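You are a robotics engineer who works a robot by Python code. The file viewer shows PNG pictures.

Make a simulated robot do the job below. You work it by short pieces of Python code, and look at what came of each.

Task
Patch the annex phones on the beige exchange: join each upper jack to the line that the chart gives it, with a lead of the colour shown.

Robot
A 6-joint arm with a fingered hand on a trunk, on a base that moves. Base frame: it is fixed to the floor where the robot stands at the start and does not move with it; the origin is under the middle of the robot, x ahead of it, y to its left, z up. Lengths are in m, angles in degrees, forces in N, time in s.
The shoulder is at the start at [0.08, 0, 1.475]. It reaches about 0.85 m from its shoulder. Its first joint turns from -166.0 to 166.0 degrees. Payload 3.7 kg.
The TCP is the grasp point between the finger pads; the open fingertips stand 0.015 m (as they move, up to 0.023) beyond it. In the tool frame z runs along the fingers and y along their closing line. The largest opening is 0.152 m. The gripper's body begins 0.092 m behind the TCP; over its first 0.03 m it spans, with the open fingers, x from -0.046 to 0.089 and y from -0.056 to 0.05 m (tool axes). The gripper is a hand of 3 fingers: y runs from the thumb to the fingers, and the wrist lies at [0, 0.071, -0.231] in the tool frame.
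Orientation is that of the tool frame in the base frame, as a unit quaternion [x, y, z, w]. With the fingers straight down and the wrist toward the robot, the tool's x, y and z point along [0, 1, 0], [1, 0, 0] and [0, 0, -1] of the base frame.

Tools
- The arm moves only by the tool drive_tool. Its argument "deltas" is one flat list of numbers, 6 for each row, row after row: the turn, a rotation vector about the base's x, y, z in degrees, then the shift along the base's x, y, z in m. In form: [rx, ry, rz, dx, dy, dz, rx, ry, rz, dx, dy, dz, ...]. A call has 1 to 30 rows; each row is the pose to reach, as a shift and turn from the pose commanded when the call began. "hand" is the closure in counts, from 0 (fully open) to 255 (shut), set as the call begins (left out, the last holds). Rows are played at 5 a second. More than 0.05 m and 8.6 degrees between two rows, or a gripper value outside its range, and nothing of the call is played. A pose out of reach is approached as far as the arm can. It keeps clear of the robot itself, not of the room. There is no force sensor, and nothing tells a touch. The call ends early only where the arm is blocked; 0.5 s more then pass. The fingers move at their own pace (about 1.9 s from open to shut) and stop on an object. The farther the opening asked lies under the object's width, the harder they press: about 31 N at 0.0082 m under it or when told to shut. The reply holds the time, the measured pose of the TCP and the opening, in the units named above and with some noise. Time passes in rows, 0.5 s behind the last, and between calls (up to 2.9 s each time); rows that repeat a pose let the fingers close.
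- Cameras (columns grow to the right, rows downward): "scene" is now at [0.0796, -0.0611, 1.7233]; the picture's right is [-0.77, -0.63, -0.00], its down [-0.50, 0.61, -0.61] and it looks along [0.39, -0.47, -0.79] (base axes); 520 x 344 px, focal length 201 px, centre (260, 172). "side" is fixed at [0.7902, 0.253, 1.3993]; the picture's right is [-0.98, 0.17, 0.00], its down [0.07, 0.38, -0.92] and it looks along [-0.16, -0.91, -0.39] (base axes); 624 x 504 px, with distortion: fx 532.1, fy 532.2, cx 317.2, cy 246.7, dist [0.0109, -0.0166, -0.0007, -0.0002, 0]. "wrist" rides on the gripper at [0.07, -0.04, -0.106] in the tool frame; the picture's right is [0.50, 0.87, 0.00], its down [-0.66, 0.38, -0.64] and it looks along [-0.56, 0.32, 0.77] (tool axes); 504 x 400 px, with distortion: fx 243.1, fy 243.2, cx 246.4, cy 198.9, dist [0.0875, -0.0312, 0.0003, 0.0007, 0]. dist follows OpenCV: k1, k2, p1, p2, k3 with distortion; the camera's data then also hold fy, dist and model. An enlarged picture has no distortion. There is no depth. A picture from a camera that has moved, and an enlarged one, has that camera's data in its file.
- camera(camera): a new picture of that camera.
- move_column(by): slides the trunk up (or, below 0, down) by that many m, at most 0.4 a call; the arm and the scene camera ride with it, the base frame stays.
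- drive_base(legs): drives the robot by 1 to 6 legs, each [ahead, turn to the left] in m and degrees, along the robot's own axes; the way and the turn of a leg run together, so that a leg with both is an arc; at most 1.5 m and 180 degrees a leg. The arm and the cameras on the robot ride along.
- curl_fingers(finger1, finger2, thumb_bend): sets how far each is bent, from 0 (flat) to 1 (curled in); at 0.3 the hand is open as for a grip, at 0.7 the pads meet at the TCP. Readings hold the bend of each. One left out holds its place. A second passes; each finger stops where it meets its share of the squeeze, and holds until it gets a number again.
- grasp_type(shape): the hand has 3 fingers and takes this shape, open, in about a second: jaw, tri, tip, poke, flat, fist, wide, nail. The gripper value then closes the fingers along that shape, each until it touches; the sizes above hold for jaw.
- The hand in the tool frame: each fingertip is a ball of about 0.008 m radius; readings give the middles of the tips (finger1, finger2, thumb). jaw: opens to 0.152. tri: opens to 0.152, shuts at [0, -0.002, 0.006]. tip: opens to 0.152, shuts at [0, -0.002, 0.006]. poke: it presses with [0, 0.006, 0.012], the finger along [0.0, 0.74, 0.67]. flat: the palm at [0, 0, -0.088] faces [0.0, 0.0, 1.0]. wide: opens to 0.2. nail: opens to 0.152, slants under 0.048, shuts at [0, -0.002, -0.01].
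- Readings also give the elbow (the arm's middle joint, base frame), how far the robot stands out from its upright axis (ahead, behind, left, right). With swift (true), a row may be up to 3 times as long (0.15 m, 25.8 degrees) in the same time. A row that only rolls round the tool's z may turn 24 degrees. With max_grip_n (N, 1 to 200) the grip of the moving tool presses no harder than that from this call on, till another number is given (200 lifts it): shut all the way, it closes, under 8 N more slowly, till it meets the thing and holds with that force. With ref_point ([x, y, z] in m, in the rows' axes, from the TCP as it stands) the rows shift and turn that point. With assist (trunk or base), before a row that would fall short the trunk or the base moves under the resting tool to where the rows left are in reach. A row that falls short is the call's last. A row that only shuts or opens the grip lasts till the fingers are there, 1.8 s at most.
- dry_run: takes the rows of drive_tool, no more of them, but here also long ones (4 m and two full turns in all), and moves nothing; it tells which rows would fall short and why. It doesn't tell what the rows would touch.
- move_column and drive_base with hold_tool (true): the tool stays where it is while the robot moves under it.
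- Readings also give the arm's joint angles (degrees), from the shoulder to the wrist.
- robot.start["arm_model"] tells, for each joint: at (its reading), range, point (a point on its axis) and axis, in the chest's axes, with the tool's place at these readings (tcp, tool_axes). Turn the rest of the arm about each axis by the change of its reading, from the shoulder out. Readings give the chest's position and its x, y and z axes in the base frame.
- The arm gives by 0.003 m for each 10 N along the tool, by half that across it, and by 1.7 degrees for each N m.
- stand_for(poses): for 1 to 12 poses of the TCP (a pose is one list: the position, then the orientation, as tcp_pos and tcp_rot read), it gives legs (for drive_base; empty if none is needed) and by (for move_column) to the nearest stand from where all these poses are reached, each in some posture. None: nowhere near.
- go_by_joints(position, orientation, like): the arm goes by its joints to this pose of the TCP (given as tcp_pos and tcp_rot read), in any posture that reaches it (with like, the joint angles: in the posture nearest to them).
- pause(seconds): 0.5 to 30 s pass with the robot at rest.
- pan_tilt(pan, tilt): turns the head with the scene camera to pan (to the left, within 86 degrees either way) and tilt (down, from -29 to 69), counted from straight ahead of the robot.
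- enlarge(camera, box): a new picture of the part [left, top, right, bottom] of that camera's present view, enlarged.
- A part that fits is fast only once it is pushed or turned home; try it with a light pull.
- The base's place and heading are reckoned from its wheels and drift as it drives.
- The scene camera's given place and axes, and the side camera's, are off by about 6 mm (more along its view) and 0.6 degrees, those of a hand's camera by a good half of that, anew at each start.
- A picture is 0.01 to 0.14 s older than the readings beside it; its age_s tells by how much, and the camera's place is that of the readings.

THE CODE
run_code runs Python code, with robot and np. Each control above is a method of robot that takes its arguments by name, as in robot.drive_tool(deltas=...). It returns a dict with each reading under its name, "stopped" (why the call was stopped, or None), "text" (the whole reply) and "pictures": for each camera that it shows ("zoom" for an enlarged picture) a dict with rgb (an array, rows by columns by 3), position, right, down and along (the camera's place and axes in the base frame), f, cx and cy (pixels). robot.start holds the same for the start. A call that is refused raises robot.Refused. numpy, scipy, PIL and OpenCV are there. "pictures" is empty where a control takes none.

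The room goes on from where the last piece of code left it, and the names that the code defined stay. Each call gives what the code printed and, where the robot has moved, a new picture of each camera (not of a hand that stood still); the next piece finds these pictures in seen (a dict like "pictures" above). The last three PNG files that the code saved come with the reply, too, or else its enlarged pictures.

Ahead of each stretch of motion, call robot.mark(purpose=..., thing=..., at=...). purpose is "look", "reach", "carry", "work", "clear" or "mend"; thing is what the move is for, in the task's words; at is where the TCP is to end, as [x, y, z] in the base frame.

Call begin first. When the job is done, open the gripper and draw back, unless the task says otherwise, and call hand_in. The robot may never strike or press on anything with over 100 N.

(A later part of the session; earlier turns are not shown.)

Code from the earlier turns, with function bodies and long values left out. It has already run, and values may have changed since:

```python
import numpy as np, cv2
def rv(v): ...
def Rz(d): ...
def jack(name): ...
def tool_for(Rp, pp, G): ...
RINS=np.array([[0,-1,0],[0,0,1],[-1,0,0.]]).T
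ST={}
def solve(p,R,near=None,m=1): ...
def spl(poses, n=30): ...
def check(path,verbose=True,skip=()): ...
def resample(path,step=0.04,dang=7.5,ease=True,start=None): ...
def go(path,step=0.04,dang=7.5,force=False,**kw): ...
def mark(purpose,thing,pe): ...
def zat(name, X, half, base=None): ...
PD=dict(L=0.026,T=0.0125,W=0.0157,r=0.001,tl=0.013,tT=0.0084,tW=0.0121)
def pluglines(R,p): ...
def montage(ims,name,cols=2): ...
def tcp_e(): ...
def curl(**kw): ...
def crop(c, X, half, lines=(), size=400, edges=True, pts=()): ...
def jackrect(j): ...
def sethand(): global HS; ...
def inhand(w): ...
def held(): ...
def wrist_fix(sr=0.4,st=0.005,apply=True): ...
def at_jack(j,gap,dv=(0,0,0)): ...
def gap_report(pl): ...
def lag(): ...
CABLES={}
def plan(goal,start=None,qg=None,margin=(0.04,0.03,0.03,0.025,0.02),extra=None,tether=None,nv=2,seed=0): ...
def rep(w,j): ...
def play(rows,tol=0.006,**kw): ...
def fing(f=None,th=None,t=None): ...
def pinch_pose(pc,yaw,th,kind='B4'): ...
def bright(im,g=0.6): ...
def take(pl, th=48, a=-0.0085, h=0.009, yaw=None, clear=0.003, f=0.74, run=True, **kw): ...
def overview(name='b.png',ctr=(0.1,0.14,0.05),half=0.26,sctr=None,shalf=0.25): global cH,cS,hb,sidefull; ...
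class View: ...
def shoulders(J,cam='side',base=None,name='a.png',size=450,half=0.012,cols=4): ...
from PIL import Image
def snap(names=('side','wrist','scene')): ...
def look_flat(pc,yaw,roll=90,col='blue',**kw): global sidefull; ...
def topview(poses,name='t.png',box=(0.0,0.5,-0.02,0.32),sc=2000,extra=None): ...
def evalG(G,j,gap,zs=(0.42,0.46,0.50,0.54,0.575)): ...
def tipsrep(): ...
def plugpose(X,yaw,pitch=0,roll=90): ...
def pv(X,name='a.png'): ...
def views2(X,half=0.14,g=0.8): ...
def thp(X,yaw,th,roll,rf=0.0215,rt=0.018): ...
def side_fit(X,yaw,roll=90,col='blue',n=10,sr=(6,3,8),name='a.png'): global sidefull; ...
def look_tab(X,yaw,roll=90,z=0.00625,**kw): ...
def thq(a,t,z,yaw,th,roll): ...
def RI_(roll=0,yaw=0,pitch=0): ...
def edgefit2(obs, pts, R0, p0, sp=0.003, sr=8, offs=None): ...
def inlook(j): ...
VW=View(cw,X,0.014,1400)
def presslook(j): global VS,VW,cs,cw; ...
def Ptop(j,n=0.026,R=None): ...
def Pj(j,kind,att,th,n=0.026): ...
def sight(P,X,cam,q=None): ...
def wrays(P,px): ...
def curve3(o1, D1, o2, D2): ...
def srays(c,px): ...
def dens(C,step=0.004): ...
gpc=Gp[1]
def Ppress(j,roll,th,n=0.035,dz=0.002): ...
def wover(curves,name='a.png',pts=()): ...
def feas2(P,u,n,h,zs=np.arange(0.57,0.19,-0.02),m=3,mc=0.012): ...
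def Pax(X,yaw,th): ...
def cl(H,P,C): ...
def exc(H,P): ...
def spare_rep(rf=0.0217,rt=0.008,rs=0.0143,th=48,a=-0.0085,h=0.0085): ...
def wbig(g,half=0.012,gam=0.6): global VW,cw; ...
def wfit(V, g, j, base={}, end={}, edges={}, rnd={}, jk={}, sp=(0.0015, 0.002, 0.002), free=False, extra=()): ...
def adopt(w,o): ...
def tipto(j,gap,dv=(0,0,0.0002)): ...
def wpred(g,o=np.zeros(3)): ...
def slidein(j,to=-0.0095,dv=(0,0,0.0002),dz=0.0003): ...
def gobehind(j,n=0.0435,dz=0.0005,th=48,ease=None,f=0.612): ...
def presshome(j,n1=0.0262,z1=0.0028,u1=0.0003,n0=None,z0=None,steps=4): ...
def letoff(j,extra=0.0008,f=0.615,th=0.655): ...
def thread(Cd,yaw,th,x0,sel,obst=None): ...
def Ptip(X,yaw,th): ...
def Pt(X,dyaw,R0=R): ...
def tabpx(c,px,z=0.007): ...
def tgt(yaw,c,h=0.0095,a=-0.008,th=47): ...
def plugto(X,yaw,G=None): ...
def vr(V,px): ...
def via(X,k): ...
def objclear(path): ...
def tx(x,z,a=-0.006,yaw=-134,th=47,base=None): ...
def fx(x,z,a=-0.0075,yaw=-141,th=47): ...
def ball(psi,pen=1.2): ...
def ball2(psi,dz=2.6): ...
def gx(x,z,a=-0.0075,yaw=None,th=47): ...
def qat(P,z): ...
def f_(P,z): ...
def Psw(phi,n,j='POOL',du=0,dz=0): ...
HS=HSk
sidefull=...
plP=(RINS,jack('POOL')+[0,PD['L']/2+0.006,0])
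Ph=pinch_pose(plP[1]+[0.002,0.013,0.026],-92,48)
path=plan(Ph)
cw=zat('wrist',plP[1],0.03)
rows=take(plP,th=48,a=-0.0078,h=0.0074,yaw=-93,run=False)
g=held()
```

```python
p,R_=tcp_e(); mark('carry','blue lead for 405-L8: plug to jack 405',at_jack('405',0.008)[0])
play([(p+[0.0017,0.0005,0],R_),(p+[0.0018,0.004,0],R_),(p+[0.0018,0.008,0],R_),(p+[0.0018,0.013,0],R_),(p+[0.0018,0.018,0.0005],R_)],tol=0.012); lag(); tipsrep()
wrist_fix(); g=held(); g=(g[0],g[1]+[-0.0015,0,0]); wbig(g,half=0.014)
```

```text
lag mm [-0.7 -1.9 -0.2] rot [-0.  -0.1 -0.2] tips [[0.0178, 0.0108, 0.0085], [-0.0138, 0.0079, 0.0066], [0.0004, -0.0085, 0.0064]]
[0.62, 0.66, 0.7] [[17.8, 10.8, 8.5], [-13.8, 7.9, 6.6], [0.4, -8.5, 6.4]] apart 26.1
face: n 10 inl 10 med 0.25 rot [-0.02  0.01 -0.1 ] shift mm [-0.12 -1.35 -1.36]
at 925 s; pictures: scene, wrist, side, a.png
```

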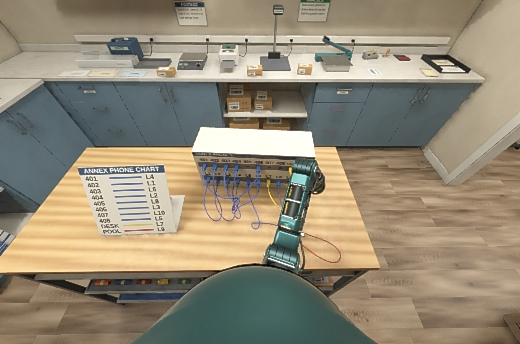

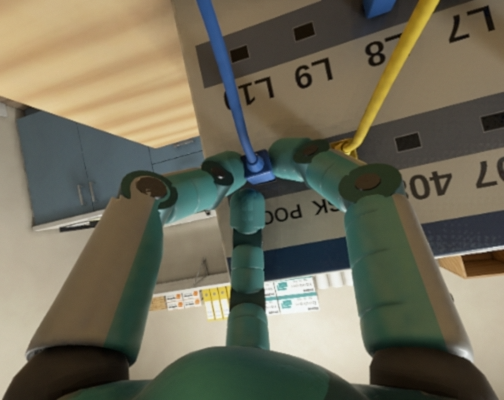

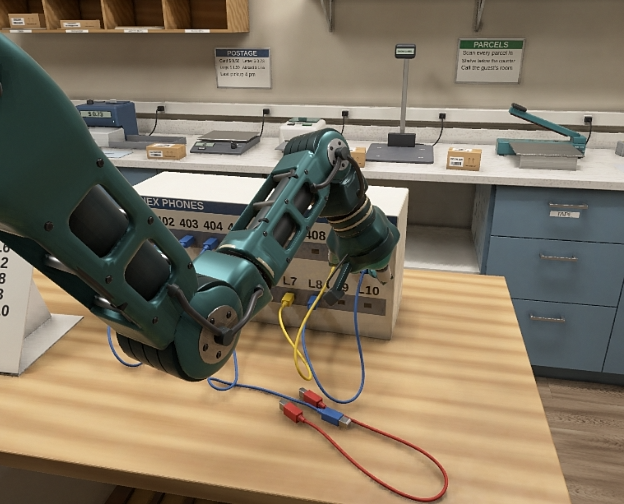

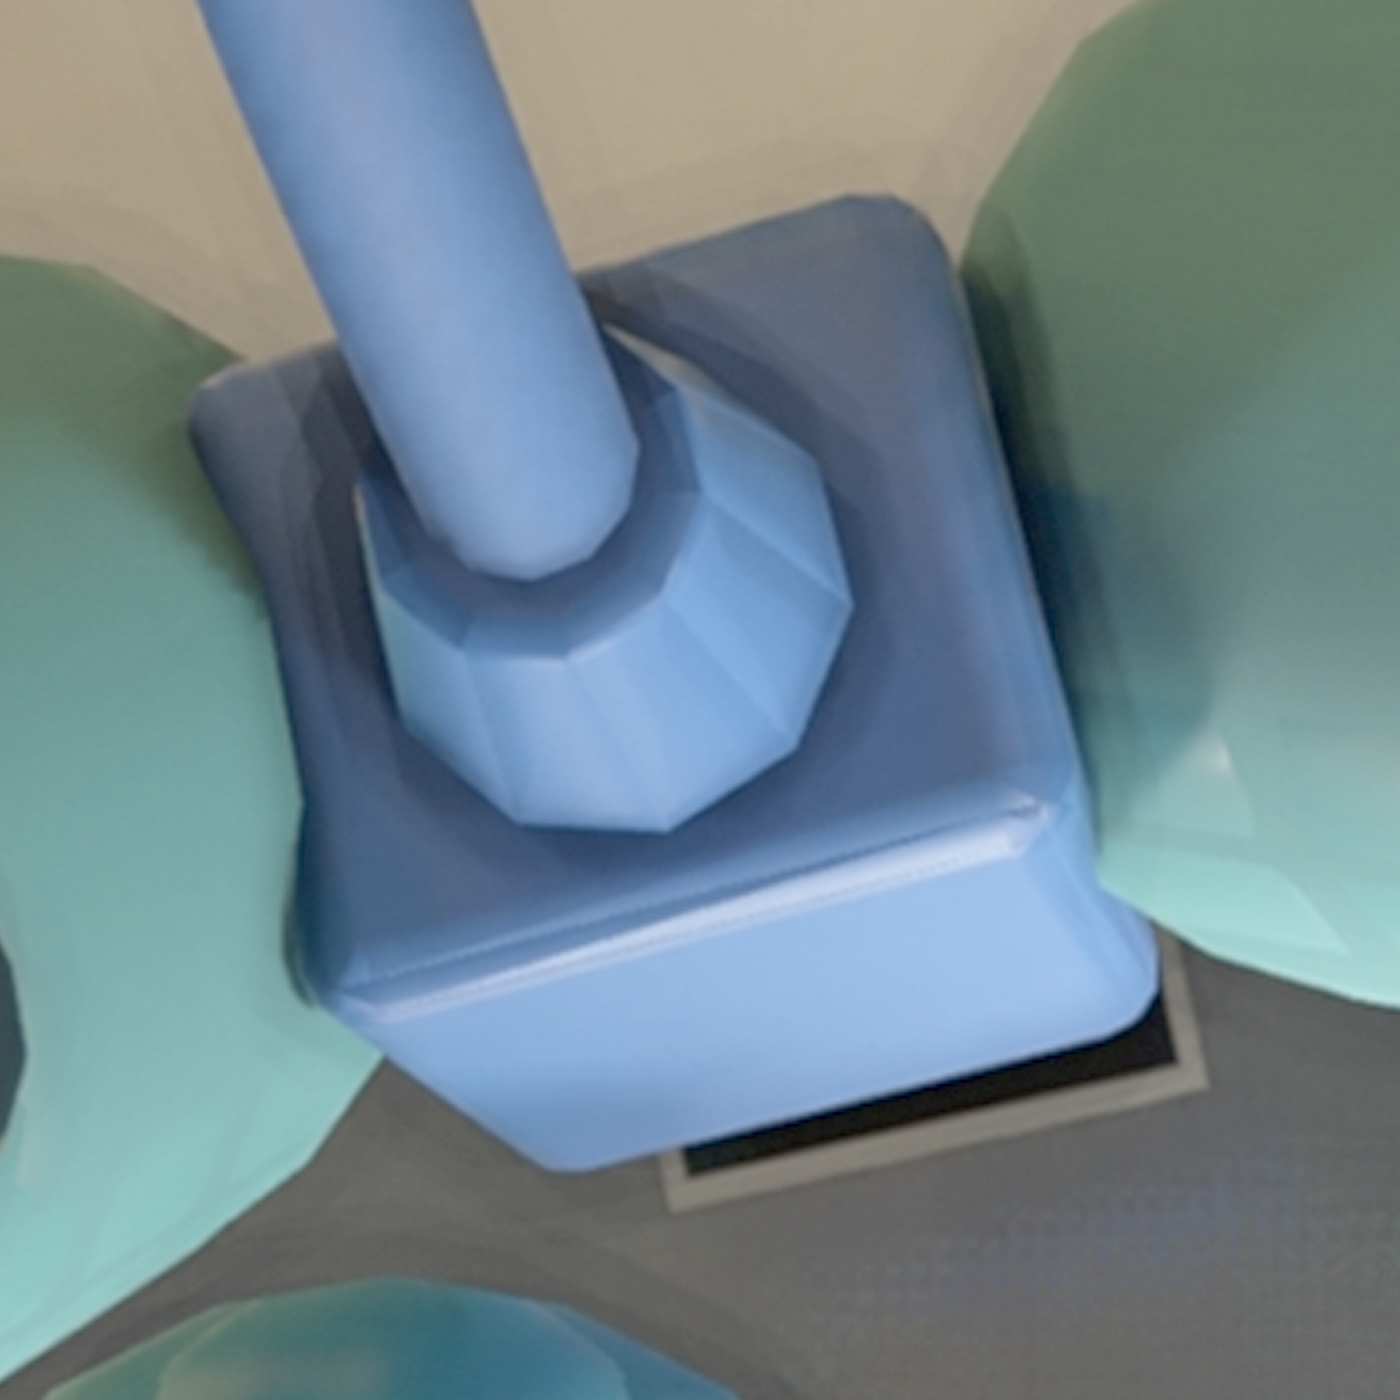

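```python
w,o=wfit(VW,g,'POOL',base={0:(668,832),1:(521,823),2:(403,725),-1:(797,747),-2:(853,604),-3:(816,457)},end={0:(563,659),1:(462,653),2:(382,585),3:(357,487),-1:(661,595),-2:(700,493),-3:(676,385)},edges={'--0':[(270,357),(620,264),(820,205)],'++0':[(600,1168),(1080,1042)],'0++':[(410,1075),(530,1155)]},jk={(-1,1,0):(688,1180),(-1,1,1):(671,1213),(1,1,0):(1178,1061),(1,1,1):(1210,1085)},sp=(0.002,0.002,0.002))
adopt(w,o); Pg=at_jack('405',0.008); print(solve(*Pg),solve(*at_jack('405',-0.0095)))
def Pl(X,pit=0,yaw=0): return tool_for(Rz(yaw)@RINS@rv([0,0,np.radians(pit)]),np.array(X,float),ST['G'])
for n in (0.09,0.12,0.15,0.18):
    print(n,[None if q is None else (round(q[2]),round(q[4])) for q in [solve(*Pl((0.14,n,0.19),pit),m=-10) for pit in (0,10,20,30,40)]])
```

```text
res [0.1, -0.3, -0.1, 0.2, 1.4, 1.6, -0.5, 0.5, -0.3, 1.3, 0.0, 2.2, 1.3, -1.0, -0.1, -0.7, -0.4, -0.3, -0.4, -1.6, -0.4, 0.1, 0.1, 0.3, -0.3, 1.4, 0.6, -1.6, -1.1, -0.1, -0.2, 0.9, -0.3, 0.6, -0.6, -0.3, -0.7, -0.2, 1.1, 0.0, 0.2]
cam off [ 0.06 -0.14 -0.04] boot [4.38 2.92 9.8 ] sd [0.2 0.1 0.1 0.6 0.1 0.1]
   tip-jack [-0.01 12.06  0.52] angles [-1.7  0.   1.9]
   pinch in plug [[-3.5, -0.2, -13.2], [-6.0, -1.0, 12.8]]
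[ -11.1379   28.2084   91.7007  -29.0854 -109.1544  -31.2899] [ -10.5914   30.937    86.7696  -28.612  -106.9943  -30.6132]
0.09 [(113, -116), (118, -104), (120, -90), (119, -74), (115, -57)]
0.12 [(120, -118), (124, -106), (126, -91), (124, -74), (120, -57)]
0.15 [(127, -120), (130, -107), (131, -92), (129, -74), (124, -56)]
0.18 [(133, -122), (136, -108), (136, -92), (134, -73), (128, -54)]
at 925 s; pictures: none, as the robot has not moved
```

```python
inhand((w[0],w[1]+[0,-0.0022,-0.0004])); g=held()
way=[Pl(g[1]+[0,0.012,0.012],2),Pl((0.046,0.085,0.19),9),Pl((0.075,0.145,0.2),16),Pl((0.14,0.175,0.2),17),Pl((0.21,0.165,0.2),16)]
path=spl(way,n=8); ok,_=check(path); print([round(1e3*cl(HS[:-2],P,CABLES['Y'])) for P in path[::4]])
if ok:
    go(path,step=0.022); lag(); tipsrep()
    overview('a.png',ctr=(0.17,0.14,0.07),half=0.2,shalf=0.2)
```

```text
ok qmin [  -8.   -4.   95.  -31. -106.  -58.] qmax [ 23.  26. 138. -14. -97. -35.] end [  -8.   -0.  135.  -31. -106.  -35.] jump 2.5 {'table': 148, 'exch': 26, 'chart': 303, 'plugs': 18}
[16, 34, 47, 58, 67, 73, 78, 81, 87, 97]
ok qmin [  -8.   -4.   95.  -31. -106.  -58.] qmax [ 23.  26. 138. -14. -97. -35.] end [  -8.   -0.  135.  -31. -106.  -35.] jump 2.5 {'table': 148, 'exch': 26, 'chart': 303, 'plugs': 18}
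lag mm [0.4 0.2 0.8] rot [-0.   0.3 -0.1] tips [[0.0178, 0.0108, 0.0085], [-0.0138, 0.0079, 0.0066], [0.0004, -0.0085, 0.0064]]
[0.62, 0.66, 0.7] [[17.8, 10.8, 8.5], [-13.8, 7.9, 6.6], [0.4, -8.5, 6.4]] apart 26.1
face: n 75 inl 75 med 0.17 rot [-0.06 -0.08  0.14] shift mm [-1.7   5.3   1.96]
at 928 s; pictures: scene, wrist, side, a.png
```

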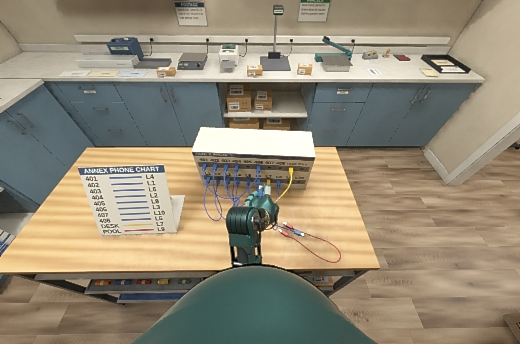

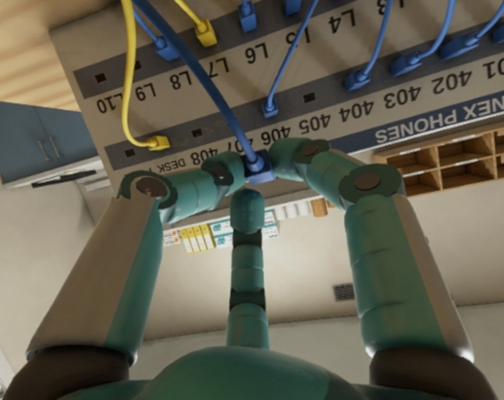

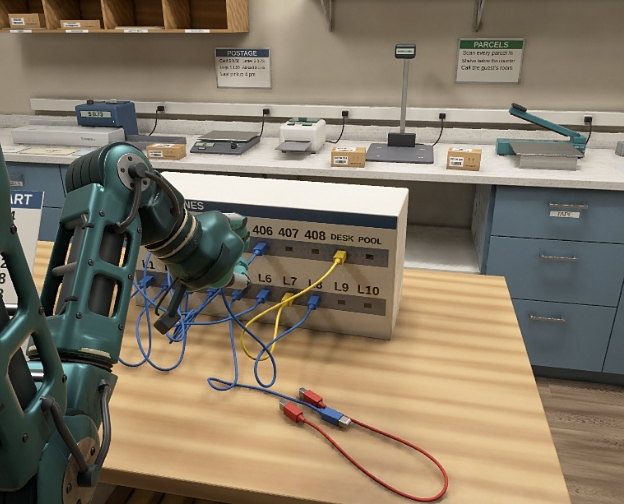

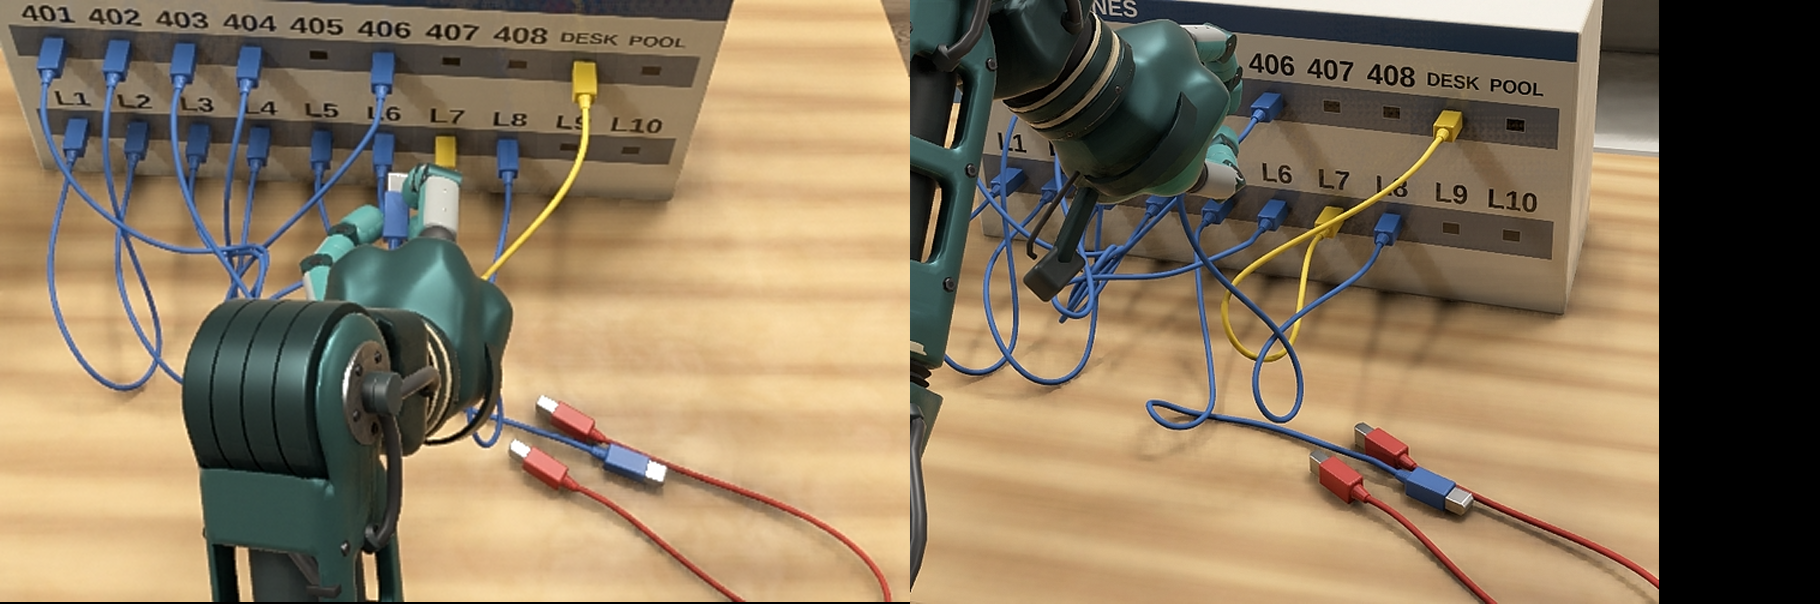

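```python
Pg=at_jack('405',0.007); j5=jack('405')
way=[Pl((0.25,0.125,0.195),13),Pl((0.268,0.075,0.178),7),Pl((j5[0],0.045,0.16),2),Pg]
path=spl(way,n=8); ok,_=check(path)
if ok:
    go(path,step=0.02); lag(); tipsrep(); wrist_fix(); g=held(); rep(g,'405'); wbig(g,half=0.014)
    X=g[1]+g[0][:,0]*0.015; cs=zat('side',X,0.03); VS=View(cs,X,0.025,900)
    Image.fromarray(bright(crop(cs,X,0.025,pluglines(*g)+jackrect('405'),size=900,edges=False),0.6)).save('b.png')
```

```text
ok qmin [ -14.    0.   92.  -34. -111.  -35.] qmax [  -9.   28.  134.  -29. -107.  -31.] end [ -11.   28.   92.  -29. -109.  -31.] jump 1.9 {'table': 144, 'exch': 18, 'chart': 235, 'plugs': 12}
ok qmin [ -14.    0.   92.  -34. -111.  -35.] qmax [  -9.   28.  134.  -29. -107.  -31.] end [ -11.   28.   92.  -29. -109.  -31.] jump 1.9 {'table': 144, 'exch': 18, 'chart': 235, 'plugs': 12}
lag mm [-2.   1.6  0.2] rot [-0.  -0.2 -0.1] tips [[0.0178, 0.0108, 0.0085], [-0.0138, 0.0079, 0.0066], [0.0004, -0.0085, 0.0064]]
[0.62, 0.66, 0.7] [[17.8, 10.8, 8.5], [-13.8, 7.9, 6.6], [0.4, -8.5, 6.4]] apart 26.1
face: n 15 inl 15 med 0.15 rot [-0.11 -0.18  0.01] shift mm [-2.42  1.4  -0.4 ]
   tip-jack [-2.31  8.35 -0.12] angles [0.2 0.  0.1]
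at 931 s; pictures: scene, wrist, side, a.png, b.png
```

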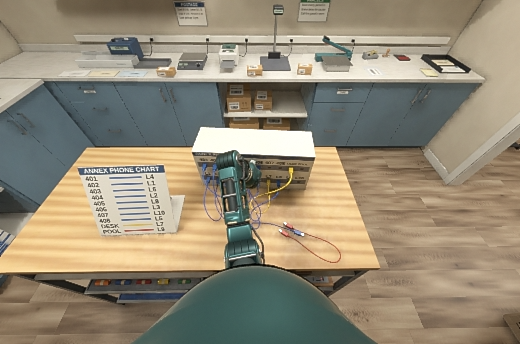

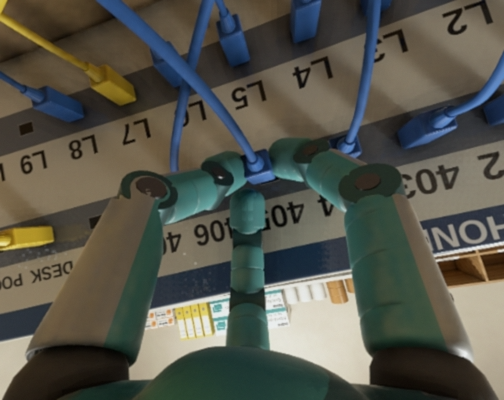

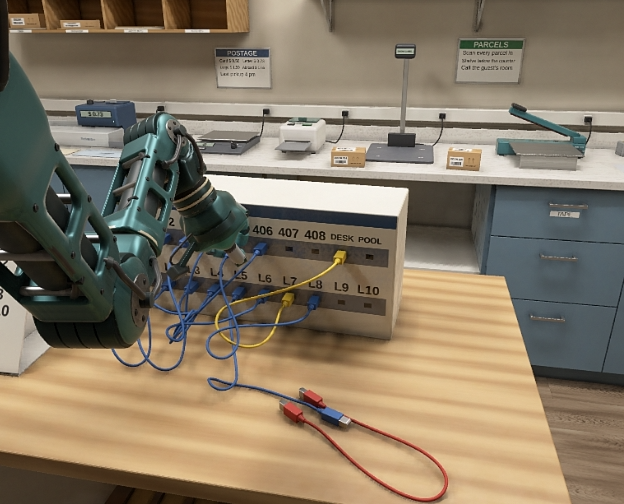

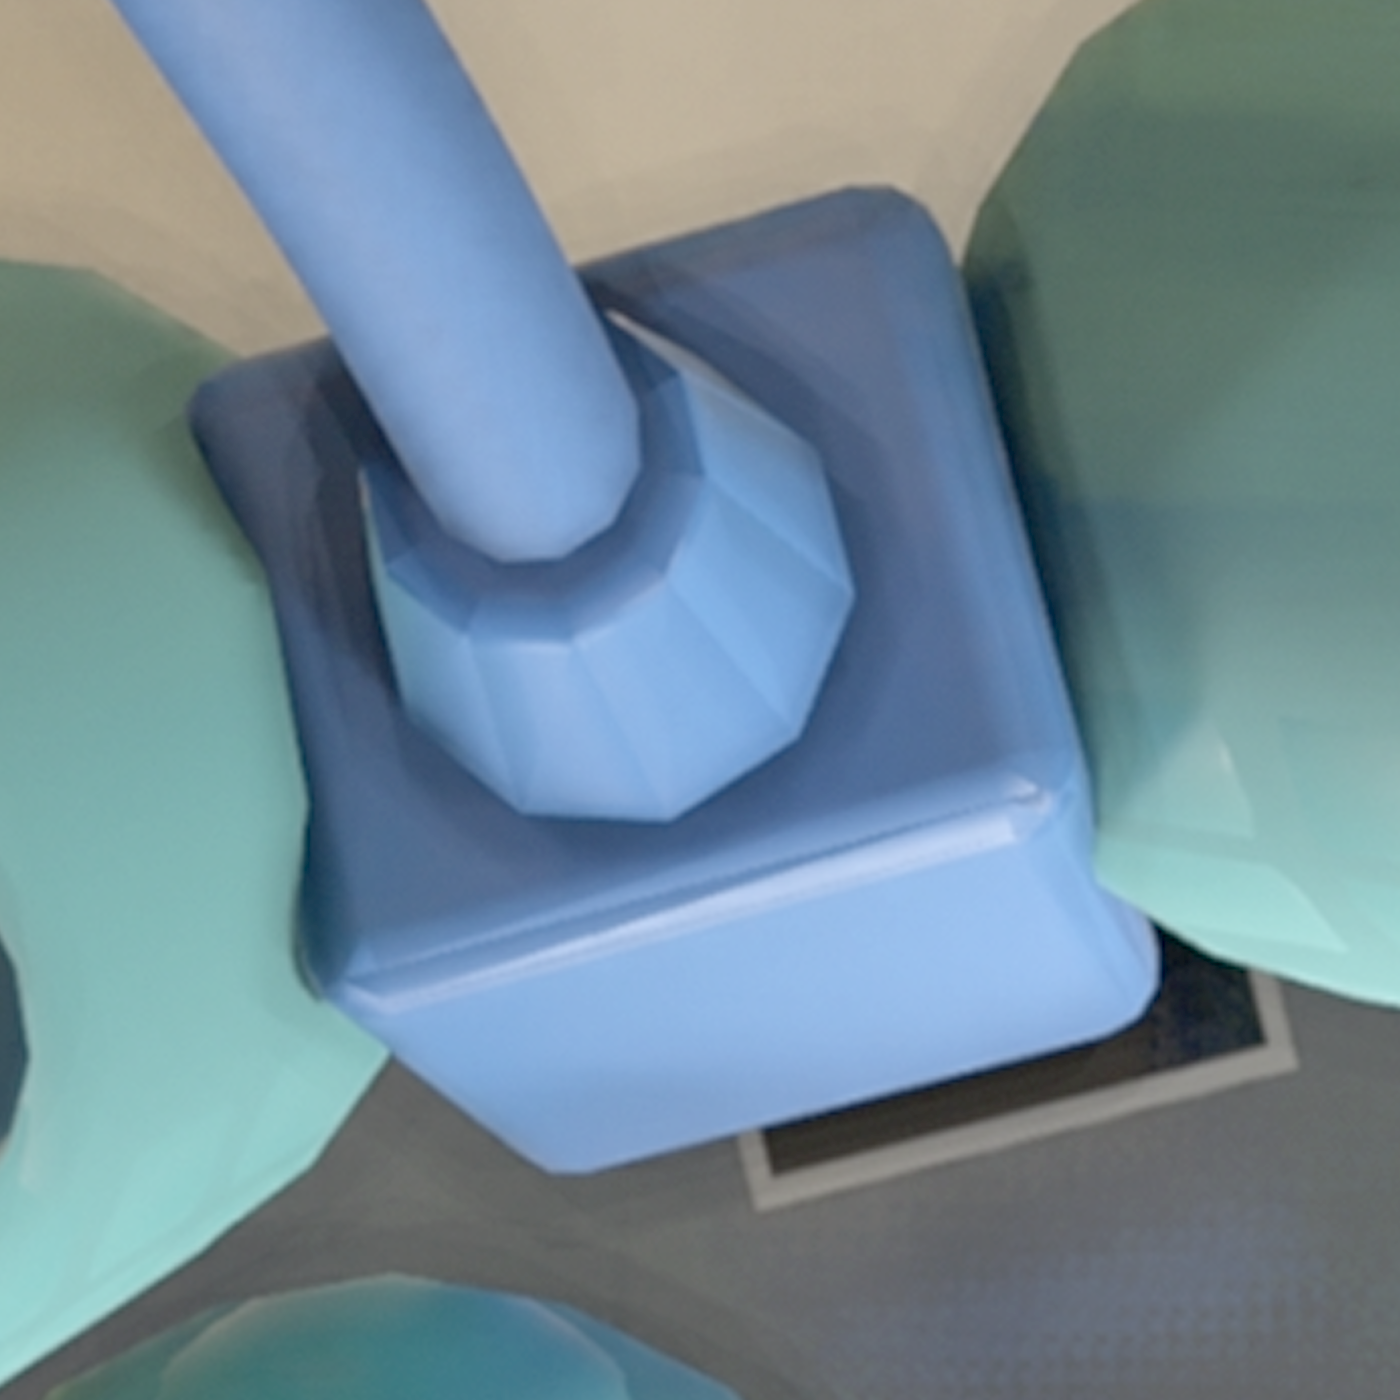

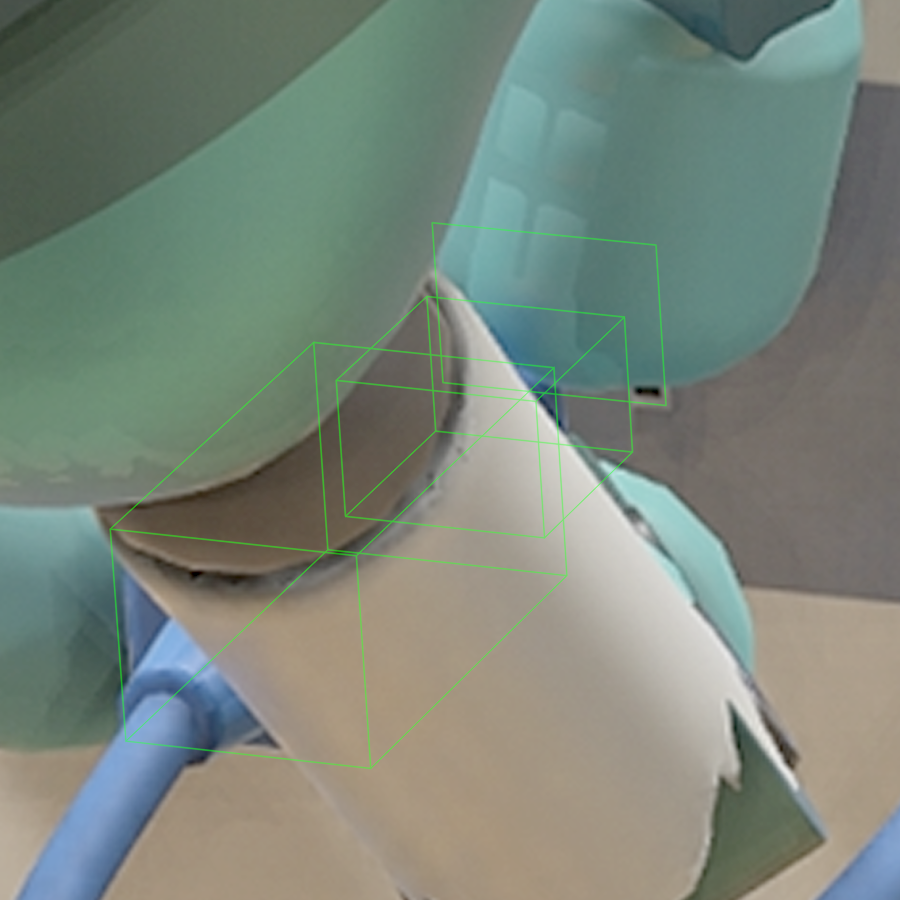

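```python
def deeper(w,d=0.0022):
    r=w[1]-VW.c.t; return (w[0],w[1]+r/np.linalg.norm(r)*d)
w,o=wfit(VW,g,'405',base={0:(672,821),1:(525,814),2:(407,715),-1:(801,737),-2:(856,593),-3:(820,447)},end={0:(573,642),1:(470,637),2:(389,570),3:(361,472),-1:(668,578),-2:(706,477),-3:(680,370)},edges={'--0':[(270,353),(620,256),(820,196)],'++0':[(610,1168),(1080,1044)],'0++':[(415,1073),(530,1157)]},jk={(-1,1,0):(776,1176),(-1,1,1):(758,1211),(1,1,0):(1267,1044),(1,1,1):(1298,1067)},sp=(0.002,0.002,0.002))
w=deeper(w); rep(w,'405'); adopt(w,o)
P=at_jack('405',0.002,dv=(0,0,0.0002)); play(resample(spl([P],n=4),0.003,1.5)); lag(); wrist_fix(sr=0.25,st=0.003); g=held(); rep(g,'405'); wbig(g,half=0.014)
print(VW.proj(np.array([jack('405')+[-0.0071,0,0.00525],jack('405')+[0.0071,0,0.00525]])).round()); wpred(g)
```

```text
res [0.2, -0.1, 0.1, 0.1, 1.4, 1.9, -0.4, 0.3, -0.2, 1.3, -0.3, 2.1, 0.5, -0.9, -0.4, -0.6, -0.5, -0.3, 0.2, -1.4, -0.5, 0.2, 0.1, 0.2, 0.1, 1.2, 0.1, -1.4, -0.8, 0.2, -0.6, 1.0, -0.4, 0.1, 0.1, -0.4, -0.3, -0.1, 0.6, 0.6, -0.3]
cam off [ 0.14 -0.07  0.05] boot [4.38 2.92 9.78] sd [0.2 0.1 0.1 0.6 0.1 0.1]
   tip-jack [-2.34 10.35  0.5 ] angles [-0.2 -0.3  0.6]
   pinch in plug [[-3.7, -0.0, -13.1], [-6.0, -0.9, 12.8]]
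   tip-jack [-2.52  8.2   0.07] angles [-0.2 -0.3  0.6]
lag mm [ 1.2 -0.3  0. ] rot [ 0.2  0.2 -0.3] tips [[0.0178, 0.0108, 0.0085], [-0.0138, 0.0079, 0.0066], [0.0004, -0.0085, 0.0064]]
face: n 14 inl 14 med 0.21 rot [ 0.04  0.19 -0.25] shift mm [0.71 0.45 0.97]
   tip-jack [-0.09  2.51  1.09] angles [-0.2 -0.2 -0. ]
[[ 633. 1175.]
 [1193. 1026.]]
boot top [[683. 819.]] front corners [[593.0, 1172.0], [1129.0, 1028.0]]
at 932 s; pictures: scene, wrist, side, a.png
```

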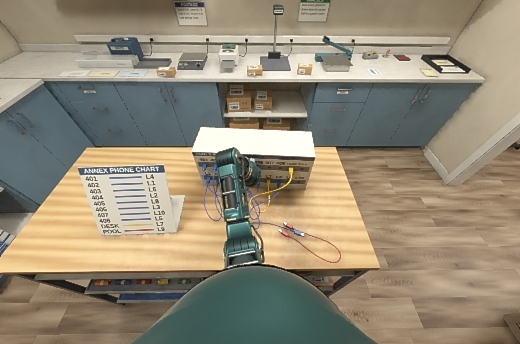

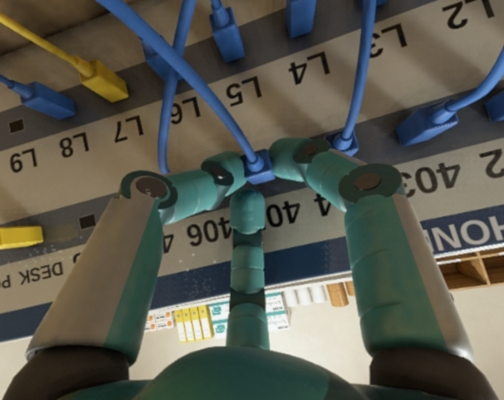

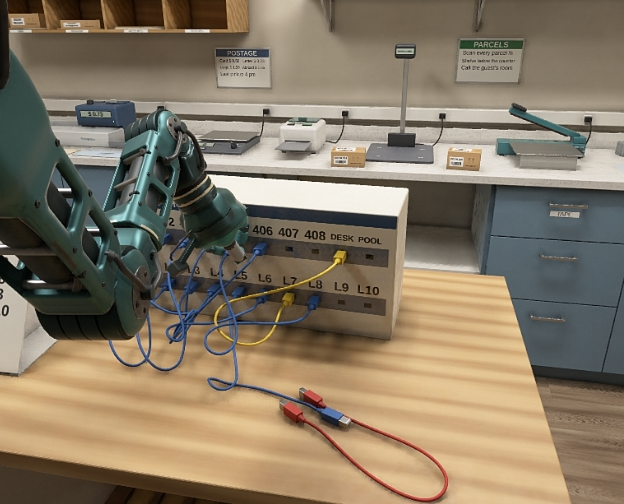

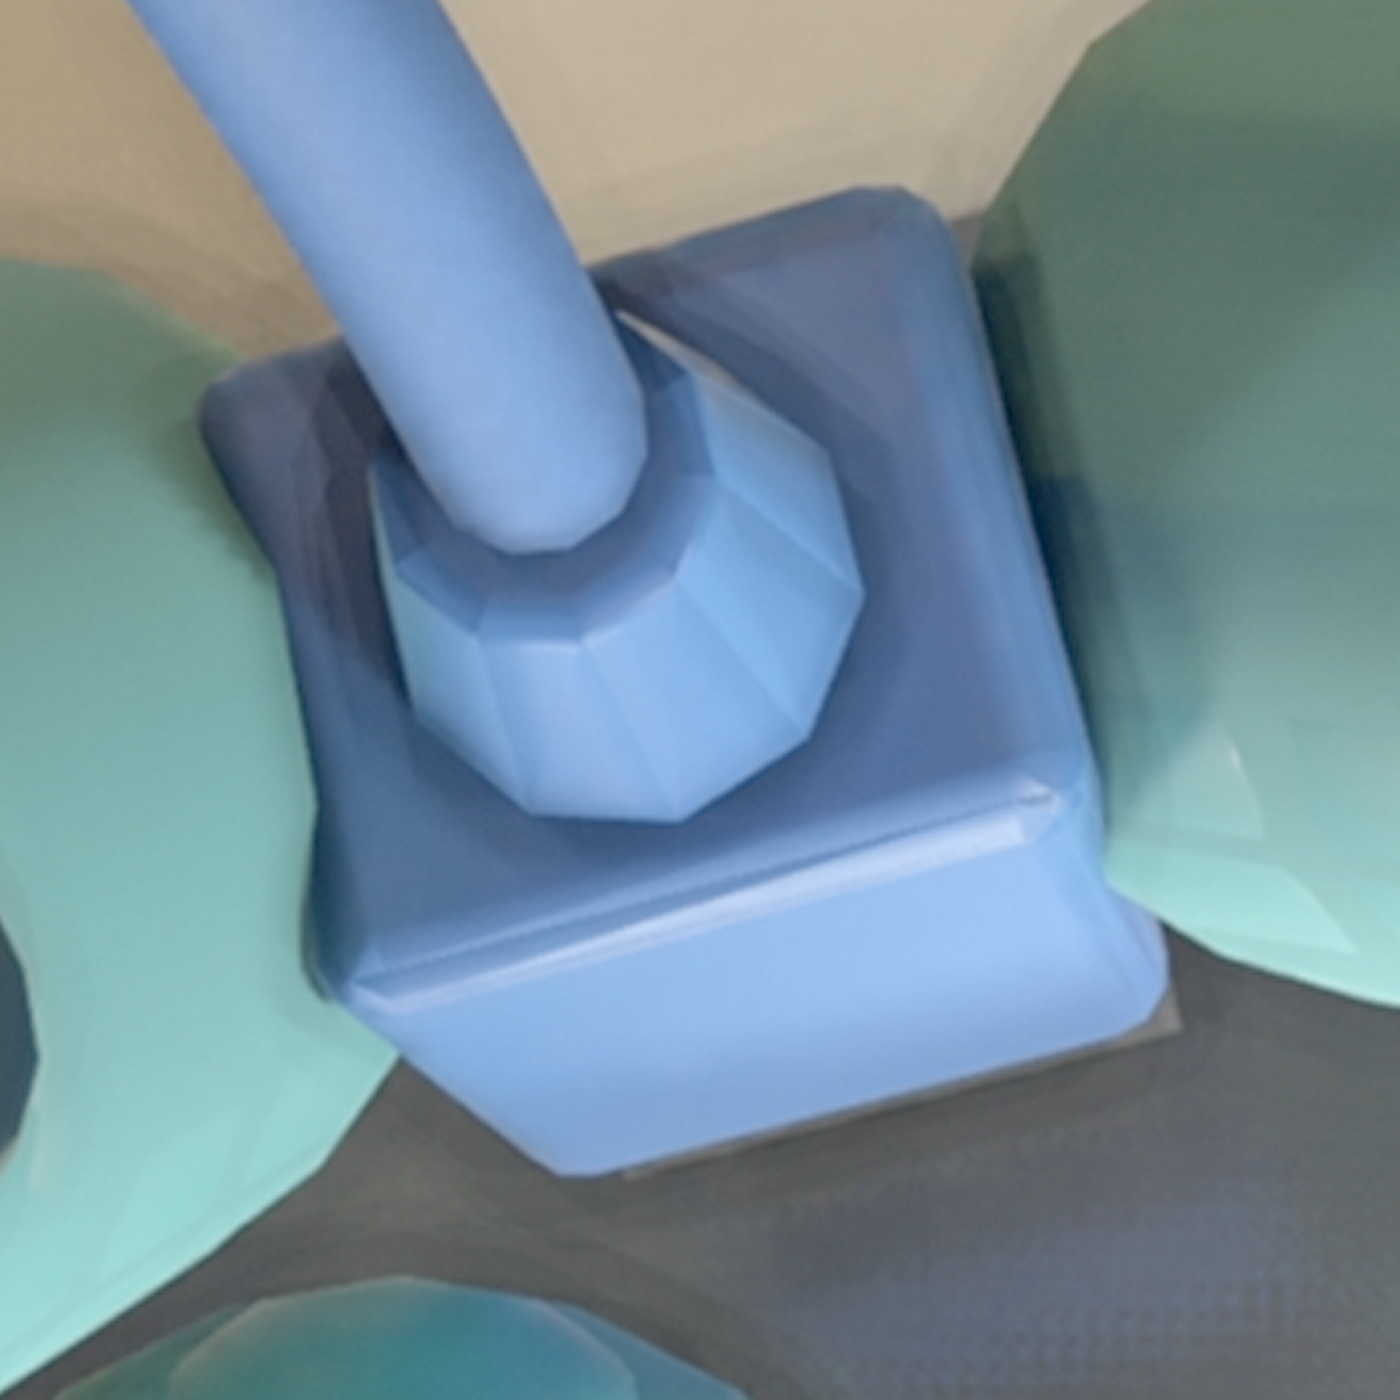

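```python
p,R_=tcp_e(); ST['cmd']=(p+[0.00025,0,-0.00005],R_)
mark('work','blue lead for 405-L8: push the plug into 405',tipto('405',-0.0095)[0])
print(slidein('405',to=-0.0098,dv=(0,0,0.0001),dz=0.0001)); w=inlook('405')
```

```text
lag mm [1.6 1.  0.5] rot [ 0.1  0.  -0. ] tips [[0.0178, 0.0108, 0.0085], [-0.0138, 0.0079, 0.0066], [0.0004, -0.0085, 0.0064]]
held back mm 1.4
lag mm [0.6 2.4 1. ] rot [0.4 0.1 0.1] tips [[0.0178, 0.0108, 0.0085], [-0.0138, 0.0079, 0.0066], [-0.0001, -0.0097, 0.007]]
True
face: n 16 inl 16 med 0.16 rot [ 0.13  0.01 -0.02] shift mm [0.54 0.03 1.08]
   tip-jack [ 0.46 -7.26  0.9 ] angles [-0.2 -0.3 -0.2]
actual-cmd [0.48 2.52 0.79]
at 934 s; pictures: scene, wrist, side, a.png
```

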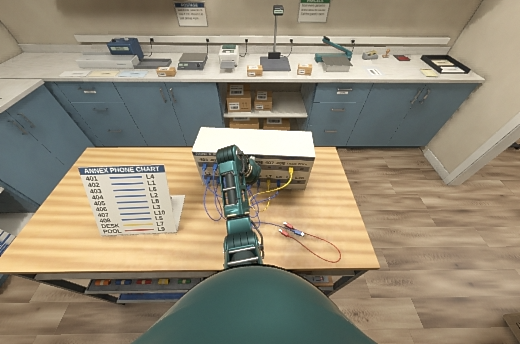

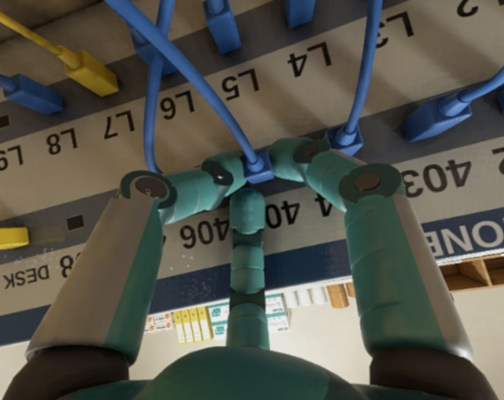

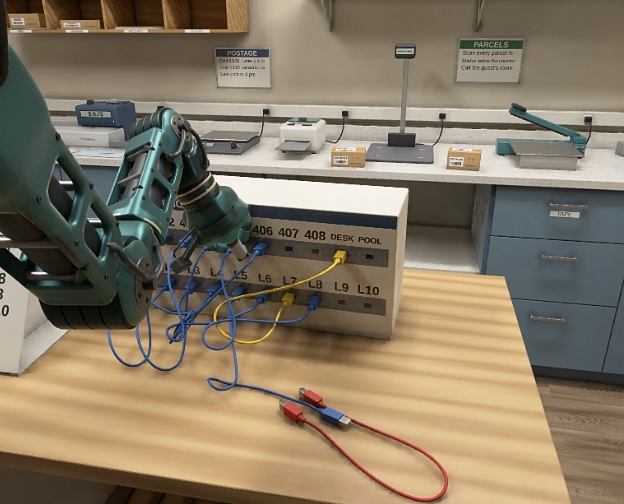

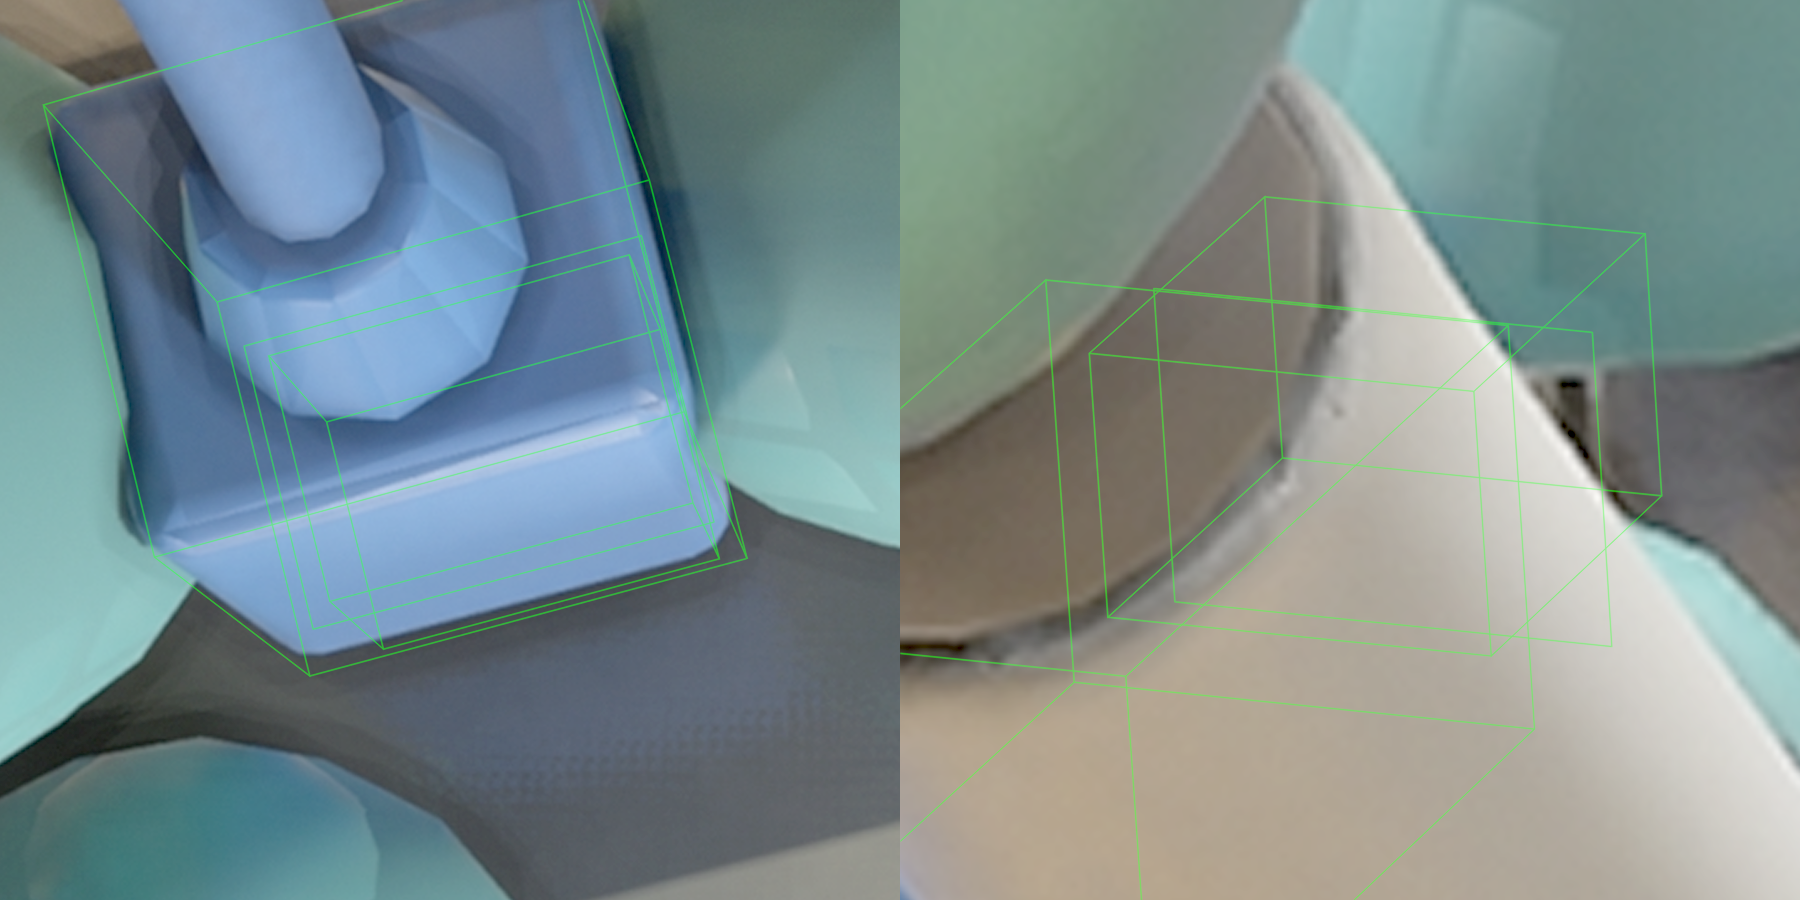

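```python
p,R_=tcp_e(); play([(p+[-0.0002,-0.001,-0.0003],R_)],tol=0.012); lag(); w=inlook('405')
gobehind('405',f=0.608)
wrist_fix(sr=0.25,st=0.003); p,R_=tcp_e(); print(((p+R_@gpc-jack('405'))*1e3).round(1))
X=jack('405')+[0,0.028,0]; cw=zat('wrist',X,0.018); L=pluglines(RINS,jack('405')+[0,PD['L']/2+0.0055,0])[:12]
Xs=jack('405')+[0,0.008,0]; cs=zat('side',Xs,0.03)
montage([bright(crop(cw,X,0.016,L,size=800,edges=False),0.55),bright(crop(cs,Xs,0.02,L,size=800,edges=False),0.55)],'a.png')
```

```text
lag mm [0.7 2.9 0.9] rot [ 0.3  0.1 -0.1] tips [[0.0178, 0.0108, 0.0085], [-0.0138, 0.0079, 0.0066], [-0.0001, -0.0097, 0.007]]
face: n 15 inl 15 med 0.18 rot [ 0.21  0.04 -0.01] shift mm [0.75 0.05 1.16]
   tip-jack [ 0.5  -7.69  0.48] angles [-0.2 -0.3 -0.3]
actual-cmd [0.71 3.07 0.71]
face: n 15 inl 15 med 0.17 rot [-0.03 -0.02 -0.06] shift mm [0.85 0.31 0.8 ]
roll 16 turn 5.9 gp now [-4.8 25.   1.9]
ok qmin [ -11.   26.   90.  -29. -108.  -36.] qmax [ -11.   29.   95.  -28. -106.  -32.] end [ -11.   26.   95.  -28. -106.  -36.] jump 3.4 {'table': 139, 'exch': 11, 'chart': 234, 'plugs': 4}
lag mm [2.3 0.2 0.3] rot [0.1 0.3 0.1] tips [[0.0228, 0.0135, 0.0065], [-0.0139, 0.0082, 0.0061], [-0.0003, -0.0155, 0.0073]]
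face: n 9 inl 9 med 0.15 rot [-0.02  0.21  0.17] shift mm [ 0.02 -0.7   0.54]
[ 0.3 42.8  1.1]
at 937 s; pictures: scene, wrist, side, a.png
```

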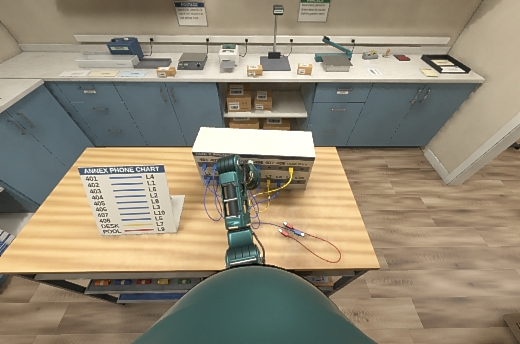

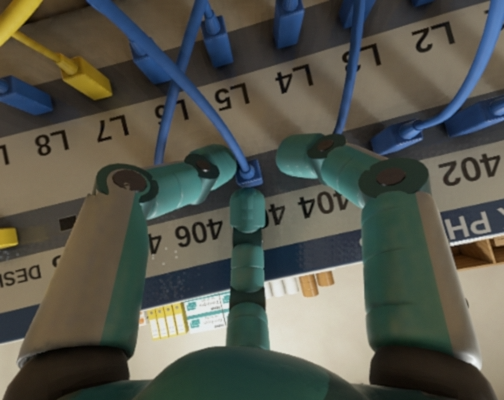

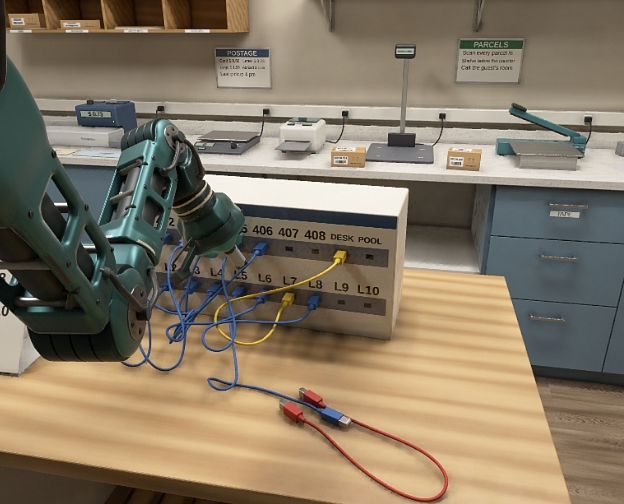

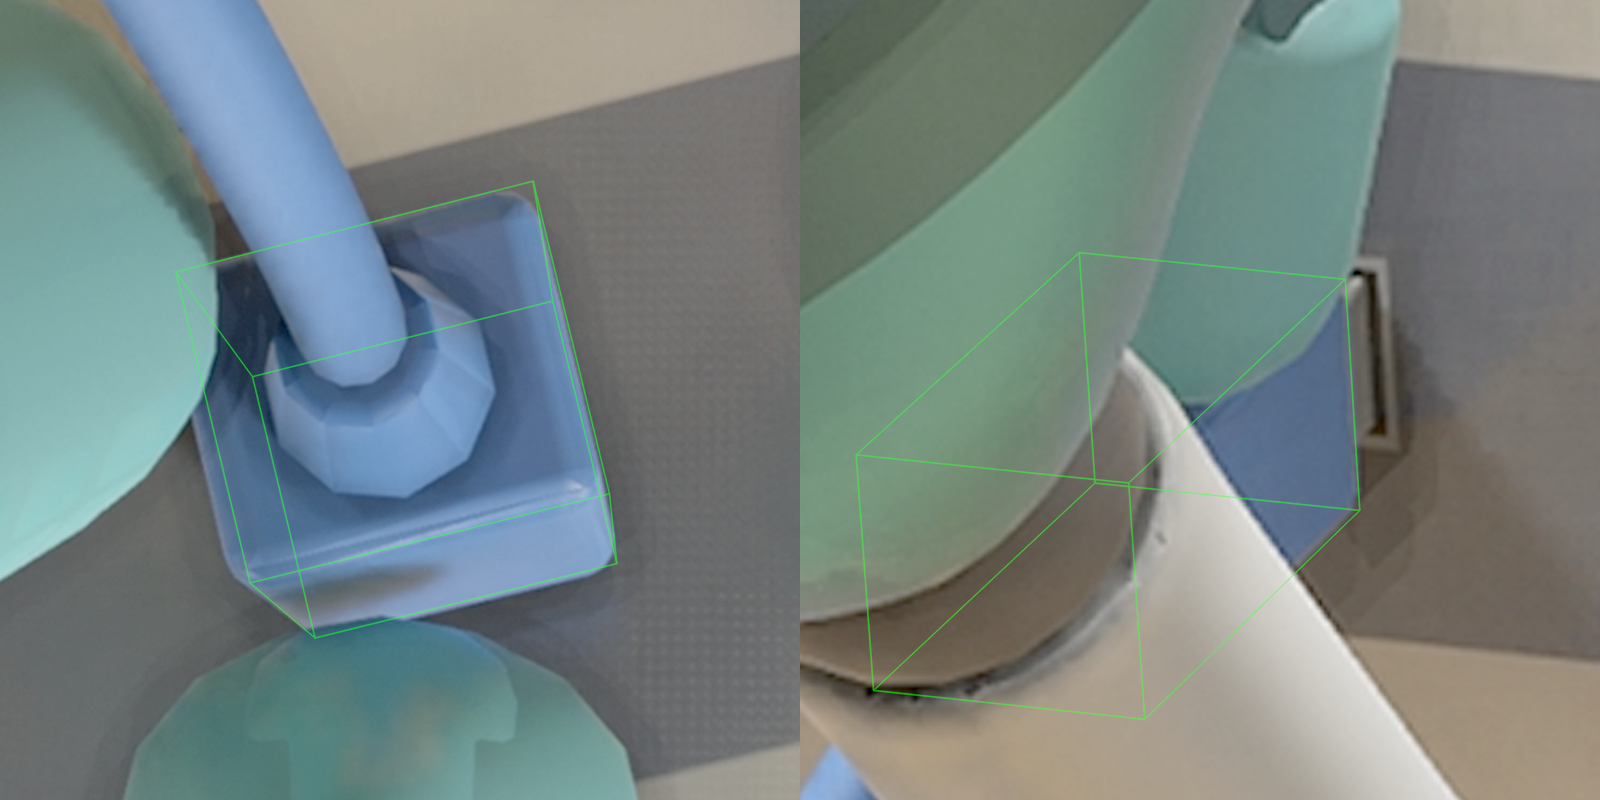

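```python
presshome('405',n0=0.0438,z0=0.0014,z1=0.003)
```

```text
[0.69, 0.66, 0.69] [[8.7, 5.1, 5.1], [-13.9, 8.2, 6.1], [0.1, -10.2, 5.7]] apart 17.6
ok qmin [ -11.   26.   91.  -28. -105.  -36.] qmax [ -10.   28.   94.  -28. -104.  -35.] end [ -10.   28.   91.  -28. -104.  -35.] jump 1.0 {'table': 144, 'exch': 4, 'chart': 238, 'plugs': 8}
lag mm [-0.3 10.2 -0.4] rot [0.8 0.1 0. ] tips [[0.0091, 0.0048, 0.0056], [-0.0139, 0.0082, 0.0061], [0.0001, -0.01, 0.0107]]
[0.69, 0.66, 0.7] [[9.1, 4.8, 5.6], [-13.9, 8.2, 6.1], [0.1, -10.0, 10.7]] apart 18.1
face: n 13 inl 13 med 0.12 rot [ 0.04 -0.04  0.01] shift mm [-0.66 -0.01 -0.33]
gp-jack [ 0.6 36.3  2. ] cmd [ 1.5 26.   2.9]
at 941 s; pictures: scene, wrist, side, a.png
```

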